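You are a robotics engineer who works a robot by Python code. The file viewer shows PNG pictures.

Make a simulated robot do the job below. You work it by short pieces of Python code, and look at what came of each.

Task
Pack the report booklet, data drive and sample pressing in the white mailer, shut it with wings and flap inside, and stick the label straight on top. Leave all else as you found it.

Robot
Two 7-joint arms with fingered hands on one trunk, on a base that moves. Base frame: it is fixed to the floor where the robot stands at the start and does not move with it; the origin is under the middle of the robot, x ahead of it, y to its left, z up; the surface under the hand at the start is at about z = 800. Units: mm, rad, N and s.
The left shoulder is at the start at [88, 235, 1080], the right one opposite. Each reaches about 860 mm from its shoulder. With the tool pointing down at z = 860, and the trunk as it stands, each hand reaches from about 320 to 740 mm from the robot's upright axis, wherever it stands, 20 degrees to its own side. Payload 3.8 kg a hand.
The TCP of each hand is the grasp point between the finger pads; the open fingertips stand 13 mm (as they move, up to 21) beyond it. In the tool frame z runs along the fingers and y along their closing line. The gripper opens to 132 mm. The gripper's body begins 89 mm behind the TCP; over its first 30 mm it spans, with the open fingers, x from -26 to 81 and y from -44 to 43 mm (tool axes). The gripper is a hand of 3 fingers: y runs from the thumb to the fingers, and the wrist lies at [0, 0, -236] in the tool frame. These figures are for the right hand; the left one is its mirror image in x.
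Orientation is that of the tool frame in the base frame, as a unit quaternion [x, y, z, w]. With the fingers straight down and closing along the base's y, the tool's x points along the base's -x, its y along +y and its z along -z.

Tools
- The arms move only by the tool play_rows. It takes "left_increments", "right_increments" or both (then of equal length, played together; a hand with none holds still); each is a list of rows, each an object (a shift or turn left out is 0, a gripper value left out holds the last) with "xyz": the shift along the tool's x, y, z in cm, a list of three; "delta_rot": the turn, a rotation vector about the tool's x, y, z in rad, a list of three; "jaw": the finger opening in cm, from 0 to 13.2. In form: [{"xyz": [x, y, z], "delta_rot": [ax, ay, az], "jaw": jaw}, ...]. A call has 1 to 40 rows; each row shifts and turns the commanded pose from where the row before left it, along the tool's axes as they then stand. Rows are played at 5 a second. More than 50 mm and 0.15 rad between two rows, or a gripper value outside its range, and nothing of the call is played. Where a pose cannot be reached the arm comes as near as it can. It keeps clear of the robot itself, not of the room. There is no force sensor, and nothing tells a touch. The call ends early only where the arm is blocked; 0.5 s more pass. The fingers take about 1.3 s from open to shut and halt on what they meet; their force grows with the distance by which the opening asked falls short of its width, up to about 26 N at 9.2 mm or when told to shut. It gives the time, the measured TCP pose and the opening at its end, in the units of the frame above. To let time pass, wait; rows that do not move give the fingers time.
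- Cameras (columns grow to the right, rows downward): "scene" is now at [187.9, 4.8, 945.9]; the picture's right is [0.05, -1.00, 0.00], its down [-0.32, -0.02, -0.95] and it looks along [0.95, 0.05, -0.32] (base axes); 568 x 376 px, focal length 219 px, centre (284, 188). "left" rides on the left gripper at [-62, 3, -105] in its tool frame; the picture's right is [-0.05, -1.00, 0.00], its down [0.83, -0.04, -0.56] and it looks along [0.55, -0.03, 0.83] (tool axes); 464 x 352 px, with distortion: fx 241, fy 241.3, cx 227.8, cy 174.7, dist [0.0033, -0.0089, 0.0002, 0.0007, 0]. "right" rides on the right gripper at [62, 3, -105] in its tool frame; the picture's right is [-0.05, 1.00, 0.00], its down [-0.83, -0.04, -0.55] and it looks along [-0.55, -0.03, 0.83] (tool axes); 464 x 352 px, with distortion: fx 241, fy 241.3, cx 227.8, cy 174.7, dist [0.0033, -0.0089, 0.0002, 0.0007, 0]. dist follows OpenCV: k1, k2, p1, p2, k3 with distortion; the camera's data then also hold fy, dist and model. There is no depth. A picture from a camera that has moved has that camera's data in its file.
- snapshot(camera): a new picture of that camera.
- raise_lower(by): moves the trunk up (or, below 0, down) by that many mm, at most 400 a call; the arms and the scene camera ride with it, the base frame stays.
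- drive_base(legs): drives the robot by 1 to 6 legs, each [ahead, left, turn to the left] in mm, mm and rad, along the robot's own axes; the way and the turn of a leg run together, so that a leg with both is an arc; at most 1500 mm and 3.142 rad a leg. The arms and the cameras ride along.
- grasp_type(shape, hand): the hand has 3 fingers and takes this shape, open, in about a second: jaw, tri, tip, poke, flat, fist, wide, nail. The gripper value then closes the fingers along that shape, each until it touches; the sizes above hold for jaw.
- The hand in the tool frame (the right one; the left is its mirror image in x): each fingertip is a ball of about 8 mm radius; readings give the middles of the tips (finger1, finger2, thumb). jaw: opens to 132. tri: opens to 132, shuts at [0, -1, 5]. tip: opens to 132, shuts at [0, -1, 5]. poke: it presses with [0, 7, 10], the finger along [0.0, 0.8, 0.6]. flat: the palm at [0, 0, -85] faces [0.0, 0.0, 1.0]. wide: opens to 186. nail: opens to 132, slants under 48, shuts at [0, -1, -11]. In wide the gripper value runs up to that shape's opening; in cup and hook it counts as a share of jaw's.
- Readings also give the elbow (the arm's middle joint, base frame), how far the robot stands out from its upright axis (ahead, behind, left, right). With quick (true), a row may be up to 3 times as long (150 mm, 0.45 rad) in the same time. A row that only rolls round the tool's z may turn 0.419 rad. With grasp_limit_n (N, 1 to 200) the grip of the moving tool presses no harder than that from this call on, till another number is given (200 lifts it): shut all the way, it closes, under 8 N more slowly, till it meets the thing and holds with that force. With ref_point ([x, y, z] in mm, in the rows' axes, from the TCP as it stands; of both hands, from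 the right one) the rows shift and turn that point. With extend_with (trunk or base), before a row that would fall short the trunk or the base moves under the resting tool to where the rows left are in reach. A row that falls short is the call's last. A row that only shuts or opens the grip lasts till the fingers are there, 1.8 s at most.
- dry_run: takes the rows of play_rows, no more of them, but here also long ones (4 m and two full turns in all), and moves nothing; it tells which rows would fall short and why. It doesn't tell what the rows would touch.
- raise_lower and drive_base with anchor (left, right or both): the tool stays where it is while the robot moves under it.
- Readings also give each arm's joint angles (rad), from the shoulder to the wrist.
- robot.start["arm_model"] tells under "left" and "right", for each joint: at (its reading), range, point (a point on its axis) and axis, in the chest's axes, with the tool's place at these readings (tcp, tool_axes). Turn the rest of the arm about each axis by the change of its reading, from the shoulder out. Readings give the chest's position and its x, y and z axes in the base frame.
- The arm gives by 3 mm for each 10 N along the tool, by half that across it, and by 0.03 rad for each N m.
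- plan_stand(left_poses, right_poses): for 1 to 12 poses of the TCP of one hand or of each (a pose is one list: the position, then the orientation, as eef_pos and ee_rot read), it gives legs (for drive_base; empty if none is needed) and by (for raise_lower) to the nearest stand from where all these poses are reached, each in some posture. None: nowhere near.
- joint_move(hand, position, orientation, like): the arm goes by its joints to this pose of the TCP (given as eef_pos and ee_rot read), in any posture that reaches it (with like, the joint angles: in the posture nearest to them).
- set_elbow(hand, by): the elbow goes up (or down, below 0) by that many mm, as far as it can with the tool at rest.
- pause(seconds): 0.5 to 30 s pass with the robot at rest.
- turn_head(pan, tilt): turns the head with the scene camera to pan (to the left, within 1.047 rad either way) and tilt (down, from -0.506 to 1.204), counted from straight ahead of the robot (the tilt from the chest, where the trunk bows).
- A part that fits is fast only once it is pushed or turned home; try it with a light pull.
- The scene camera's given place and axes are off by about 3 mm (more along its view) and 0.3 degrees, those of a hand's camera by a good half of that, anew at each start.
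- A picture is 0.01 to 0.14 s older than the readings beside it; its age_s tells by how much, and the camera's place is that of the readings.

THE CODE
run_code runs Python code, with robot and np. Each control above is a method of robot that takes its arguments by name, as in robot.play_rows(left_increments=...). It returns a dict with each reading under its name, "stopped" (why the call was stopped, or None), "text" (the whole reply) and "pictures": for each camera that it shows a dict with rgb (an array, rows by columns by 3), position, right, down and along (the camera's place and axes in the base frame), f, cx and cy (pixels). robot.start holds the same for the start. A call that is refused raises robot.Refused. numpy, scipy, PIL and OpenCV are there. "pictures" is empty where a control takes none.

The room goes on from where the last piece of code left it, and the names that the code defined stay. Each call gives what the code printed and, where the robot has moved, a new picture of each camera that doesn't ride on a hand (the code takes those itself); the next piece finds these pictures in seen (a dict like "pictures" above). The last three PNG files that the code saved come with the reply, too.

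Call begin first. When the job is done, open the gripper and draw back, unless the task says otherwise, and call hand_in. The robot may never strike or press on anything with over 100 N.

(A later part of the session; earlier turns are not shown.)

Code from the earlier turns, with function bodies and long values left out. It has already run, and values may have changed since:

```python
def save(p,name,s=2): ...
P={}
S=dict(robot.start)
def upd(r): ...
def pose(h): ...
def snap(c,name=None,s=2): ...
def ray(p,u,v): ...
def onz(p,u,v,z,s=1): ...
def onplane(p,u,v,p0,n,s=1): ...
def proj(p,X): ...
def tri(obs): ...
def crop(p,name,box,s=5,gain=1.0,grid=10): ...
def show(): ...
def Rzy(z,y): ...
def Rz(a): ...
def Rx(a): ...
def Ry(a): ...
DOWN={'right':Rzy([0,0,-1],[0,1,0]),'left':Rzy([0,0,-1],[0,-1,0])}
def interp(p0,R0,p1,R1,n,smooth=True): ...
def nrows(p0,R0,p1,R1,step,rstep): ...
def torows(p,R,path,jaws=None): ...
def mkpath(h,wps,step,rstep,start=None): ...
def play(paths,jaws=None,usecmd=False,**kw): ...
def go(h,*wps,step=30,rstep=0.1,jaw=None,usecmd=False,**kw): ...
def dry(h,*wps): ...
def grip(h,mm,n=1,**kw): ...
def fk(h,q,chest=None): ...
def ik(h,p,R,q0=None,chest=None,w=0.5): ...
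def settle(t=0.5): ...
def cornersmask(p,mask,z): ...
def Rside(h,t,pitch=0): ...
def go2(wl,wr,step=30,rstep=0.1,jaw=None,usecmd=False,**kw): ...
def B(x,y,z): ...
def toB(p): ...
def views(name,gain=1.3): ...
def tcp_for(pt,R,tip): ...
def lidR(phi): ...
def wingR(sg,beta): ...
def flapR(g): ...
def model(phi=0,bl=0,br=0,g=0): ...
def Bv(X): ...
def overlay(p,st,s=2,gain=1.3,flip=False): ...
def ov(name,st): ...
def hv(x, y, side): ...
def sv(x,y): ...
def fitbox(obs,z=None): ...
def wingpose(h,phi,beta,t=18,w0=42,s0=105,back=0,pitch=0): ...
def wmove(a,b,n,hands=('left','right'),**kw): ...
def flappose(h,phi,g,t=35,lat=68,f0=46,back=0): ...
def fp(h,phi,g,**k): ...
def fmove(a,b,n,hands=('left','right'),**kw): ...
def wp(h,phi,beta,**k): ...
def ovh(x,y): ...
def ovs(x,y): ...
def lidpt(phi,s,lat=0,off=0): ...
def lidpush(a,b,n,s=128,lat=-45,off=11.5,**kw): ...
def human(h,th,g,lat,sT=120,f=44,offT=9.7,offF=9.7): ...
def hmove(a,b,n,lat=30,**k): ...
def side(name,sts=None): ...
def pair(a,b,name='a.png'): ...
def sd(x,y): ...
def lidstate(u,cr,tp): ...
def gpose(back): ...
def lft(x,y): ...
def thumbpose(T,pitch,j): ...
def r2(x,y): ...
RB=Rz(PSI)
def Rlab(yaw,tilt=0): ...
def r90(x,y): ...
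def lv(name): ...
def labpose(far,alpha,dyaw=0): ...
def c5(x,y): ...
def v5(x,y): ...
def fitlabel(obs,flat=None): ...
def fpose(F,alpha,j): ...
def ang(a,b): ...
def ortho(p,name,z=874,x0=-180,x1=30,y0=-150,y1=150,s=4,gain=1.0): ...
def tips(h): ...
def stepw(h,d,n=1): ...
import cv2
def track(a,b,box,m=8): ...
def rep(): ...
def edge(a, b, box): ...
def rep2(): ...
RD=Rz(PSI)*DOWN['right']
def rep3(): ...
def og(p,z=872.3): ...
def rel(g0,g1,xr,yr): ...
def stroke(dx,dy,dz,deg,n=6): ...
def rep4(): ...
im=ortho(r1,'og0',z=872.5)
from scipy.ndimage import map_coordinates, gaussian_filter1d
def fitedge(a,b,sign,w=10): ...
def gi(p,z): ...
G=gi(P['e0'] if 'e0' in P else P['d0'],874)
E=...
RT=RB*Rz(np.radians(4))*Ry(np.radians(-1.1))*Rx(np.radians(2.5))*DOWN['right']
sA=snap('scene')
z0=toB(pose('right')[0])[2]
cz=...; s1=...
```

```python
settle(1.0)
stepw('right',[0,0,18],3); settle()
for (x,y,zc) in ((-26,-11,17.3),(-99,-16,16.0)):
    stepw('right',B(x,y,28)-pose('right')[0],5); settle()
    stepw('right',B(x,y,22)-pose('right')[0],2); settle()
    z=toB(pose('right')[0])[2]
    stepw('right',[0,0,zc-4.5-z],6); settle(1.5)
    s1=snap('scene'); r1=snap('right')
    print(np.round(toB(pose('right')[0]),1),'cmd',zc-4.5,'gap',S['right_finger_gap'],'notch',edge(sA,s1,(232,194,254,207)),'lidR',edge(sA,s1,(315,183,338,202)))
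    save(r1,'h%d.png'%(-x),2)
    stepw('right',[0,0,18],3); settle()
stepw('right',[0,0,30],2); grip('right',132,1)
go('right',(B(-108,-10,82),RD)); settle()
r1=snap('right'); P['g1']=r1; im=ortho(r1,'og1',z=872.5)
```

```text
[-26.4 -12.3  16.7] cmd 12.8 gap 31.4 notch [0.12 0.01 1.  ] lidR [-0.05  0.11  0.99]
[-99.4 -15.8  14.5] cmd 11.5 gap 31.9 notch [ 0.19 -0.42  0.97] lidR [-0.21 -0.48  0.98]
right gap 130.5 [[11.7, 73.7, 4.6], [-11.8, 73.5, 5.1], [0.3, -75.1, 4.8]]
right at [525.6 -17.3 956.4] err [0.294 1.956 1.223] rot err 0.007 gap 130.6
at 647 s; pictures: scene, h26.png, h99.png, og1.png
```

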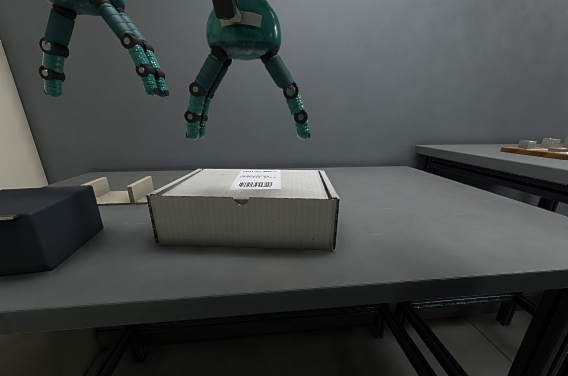

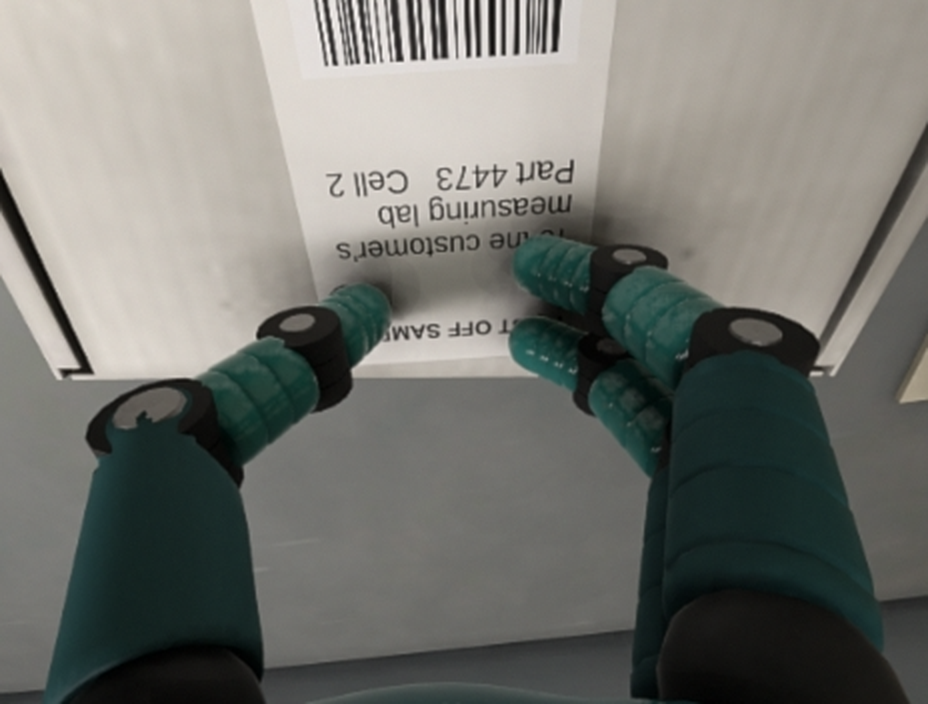

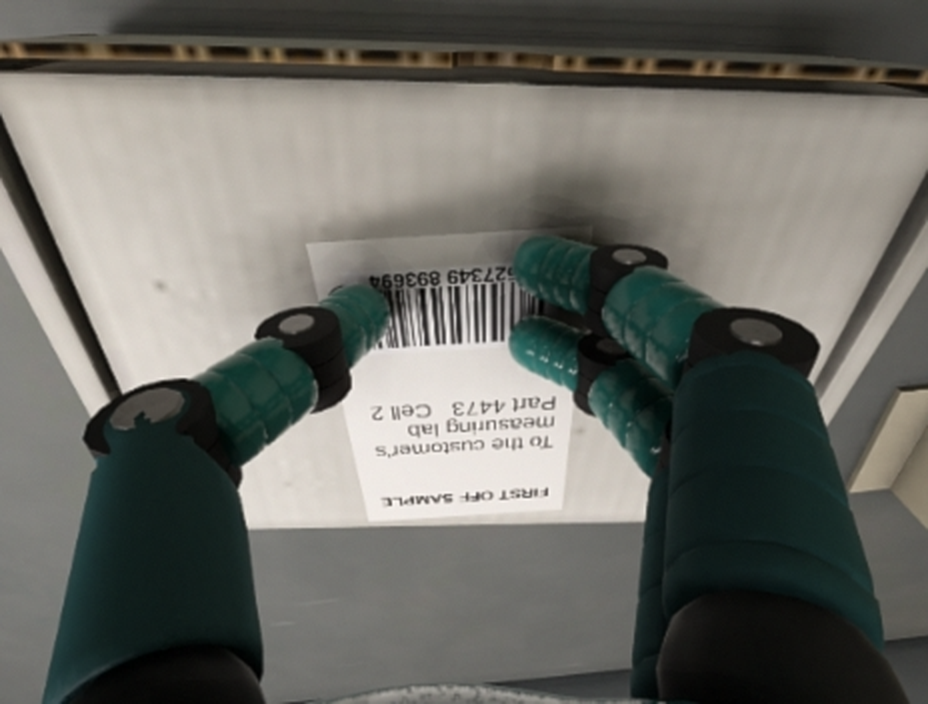

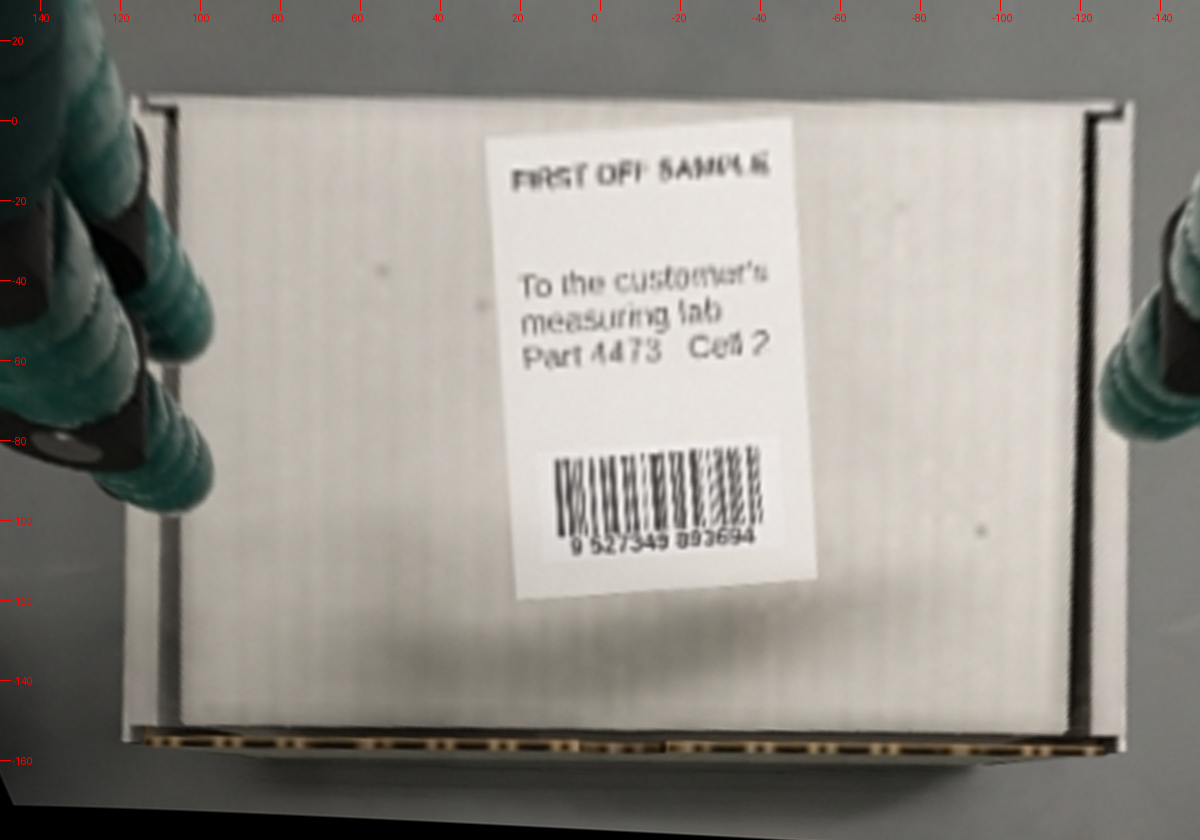

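```python
G=cv2.cvtColor(np.array(im),cv2.COLOR_RGB2GRAY).astype(np.float32)
E={'lab far':fitedge((485,139),(792,117),0,7),'lab near':fitedge((516,600),(818,578),0,7),'lab L':fitedge((485,139),(516,600),0,7),'lab R':fitedge((792,117),(818,578),0,7),
'lid back':fitedge((180,95),(1088,101),0,7),'lid front':fitedge((182,724),(1066,732),0,7),'lid L':fitedge((177,112),(181,724),0,7),'lid R':fitedge((1086,118),(1068,730),0,7)}
print(E)
print('short',(E['lab far']+E['lab near'])/2-(E['lid back']*0.6+E['lid front']*0.4),'long',(E['lab L']+E['lab R'])/2-(E['lid L']*0.48+E['lid R']*0.52))
go('right',(np.array([490,-230,1010.]),RD))
upd(robot.drive_base(legs=[[-150,0,0]]))
settle(2.0); show()
snap('scene','z_s',2); snap('left','z_l',2); snap('right','z_r',2)
```

```text
{'lab far': 4.12, 'lab near': 3.98, 'lab L': 3.84, 'lab R': 3.28, 'lid back': -0.43, 'lid front': -0.58, 'lid L': 0.34, 'lid R': -1.71}
short 4.54 long 4.286
right at [ 489.1 -227.2 1011.1] err [-0.9  2.8  1.1] rot err 0.003 gap 130.6
left [ 408.6  193.2 1013.5] x [ 0.993 -0.122  0.002] y [-0.122 -0.993 -0.   ] z [ 0.002 -0.    -1.   ] gap 132.2 q [1.972, 1.276, -1.115, 1.656, 1.796, -1.81, -0.745]
right [ 339.9 -217.3 1010.8] x [-0.993  0.116 -0.002] y [0.116 0.993 0.   ] z [ 0.002 -0.    -1.   ] gap 130.6 q [1.99, 1.152, -1.066, 1.805, 1.826, -1.813, -0.372]
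t 652.3 base [-133.8, -11.6, -0.077] trunk [-393.0, 89.0]
at 652 s; pictures: scene, z_s.png, z_l.png, z_r.png
```

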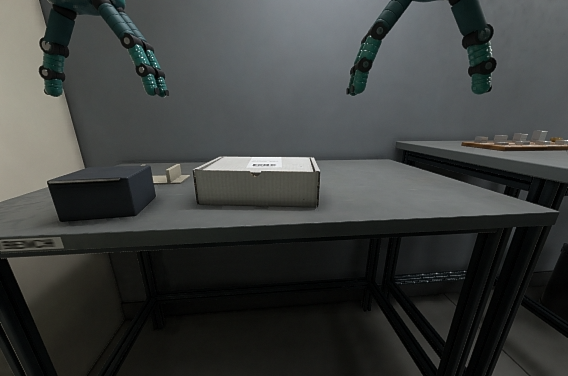

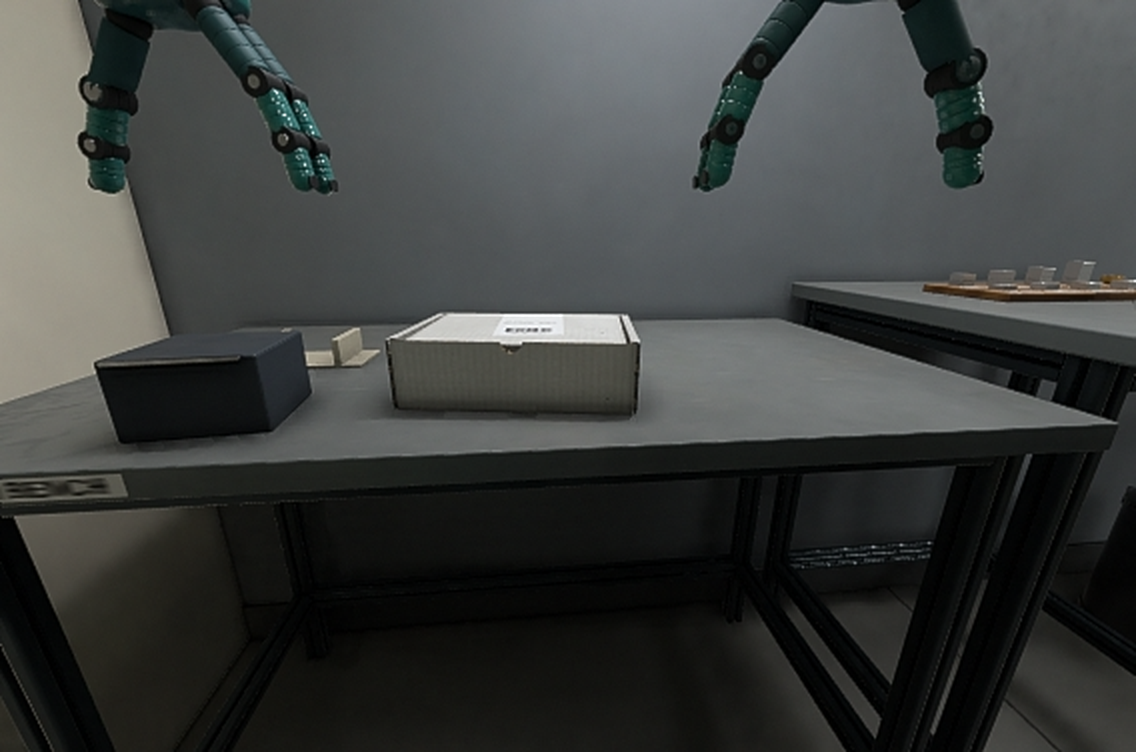

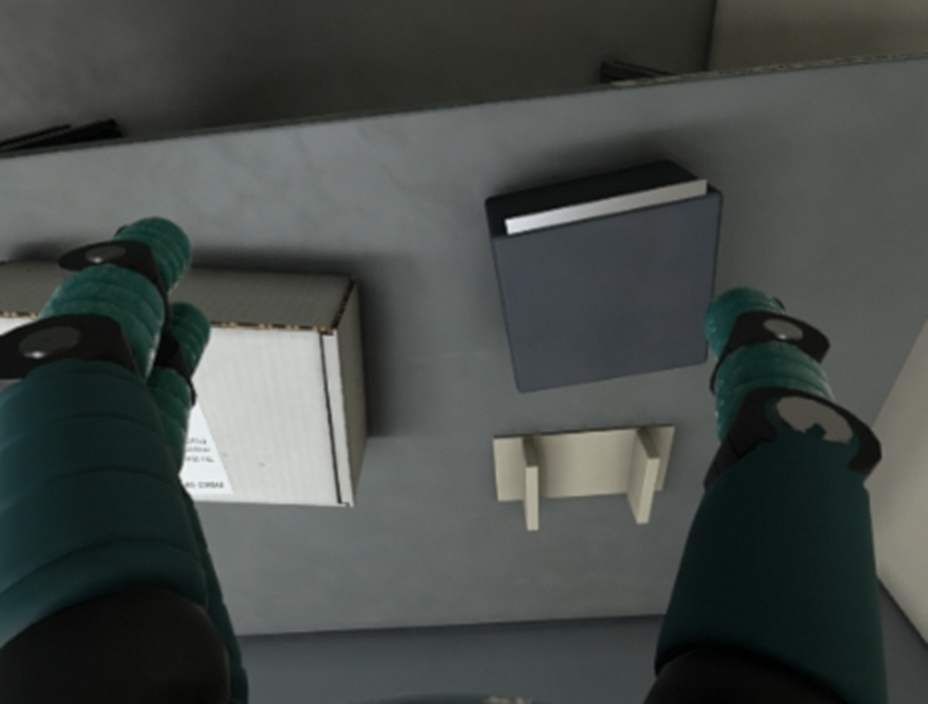

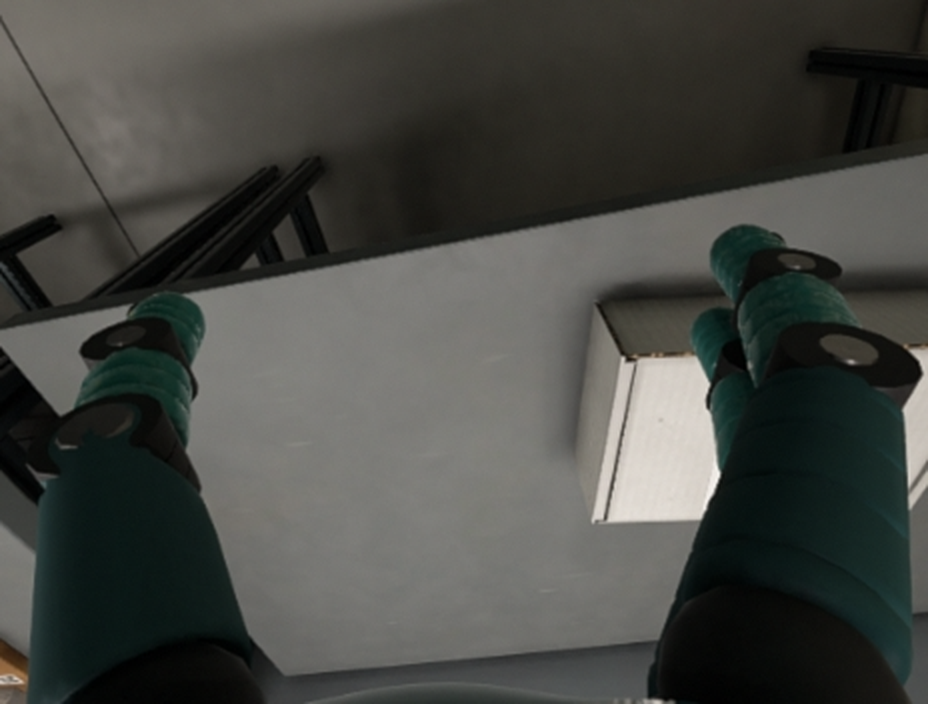

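Request:
hand_in()

```text
Handed in.
```

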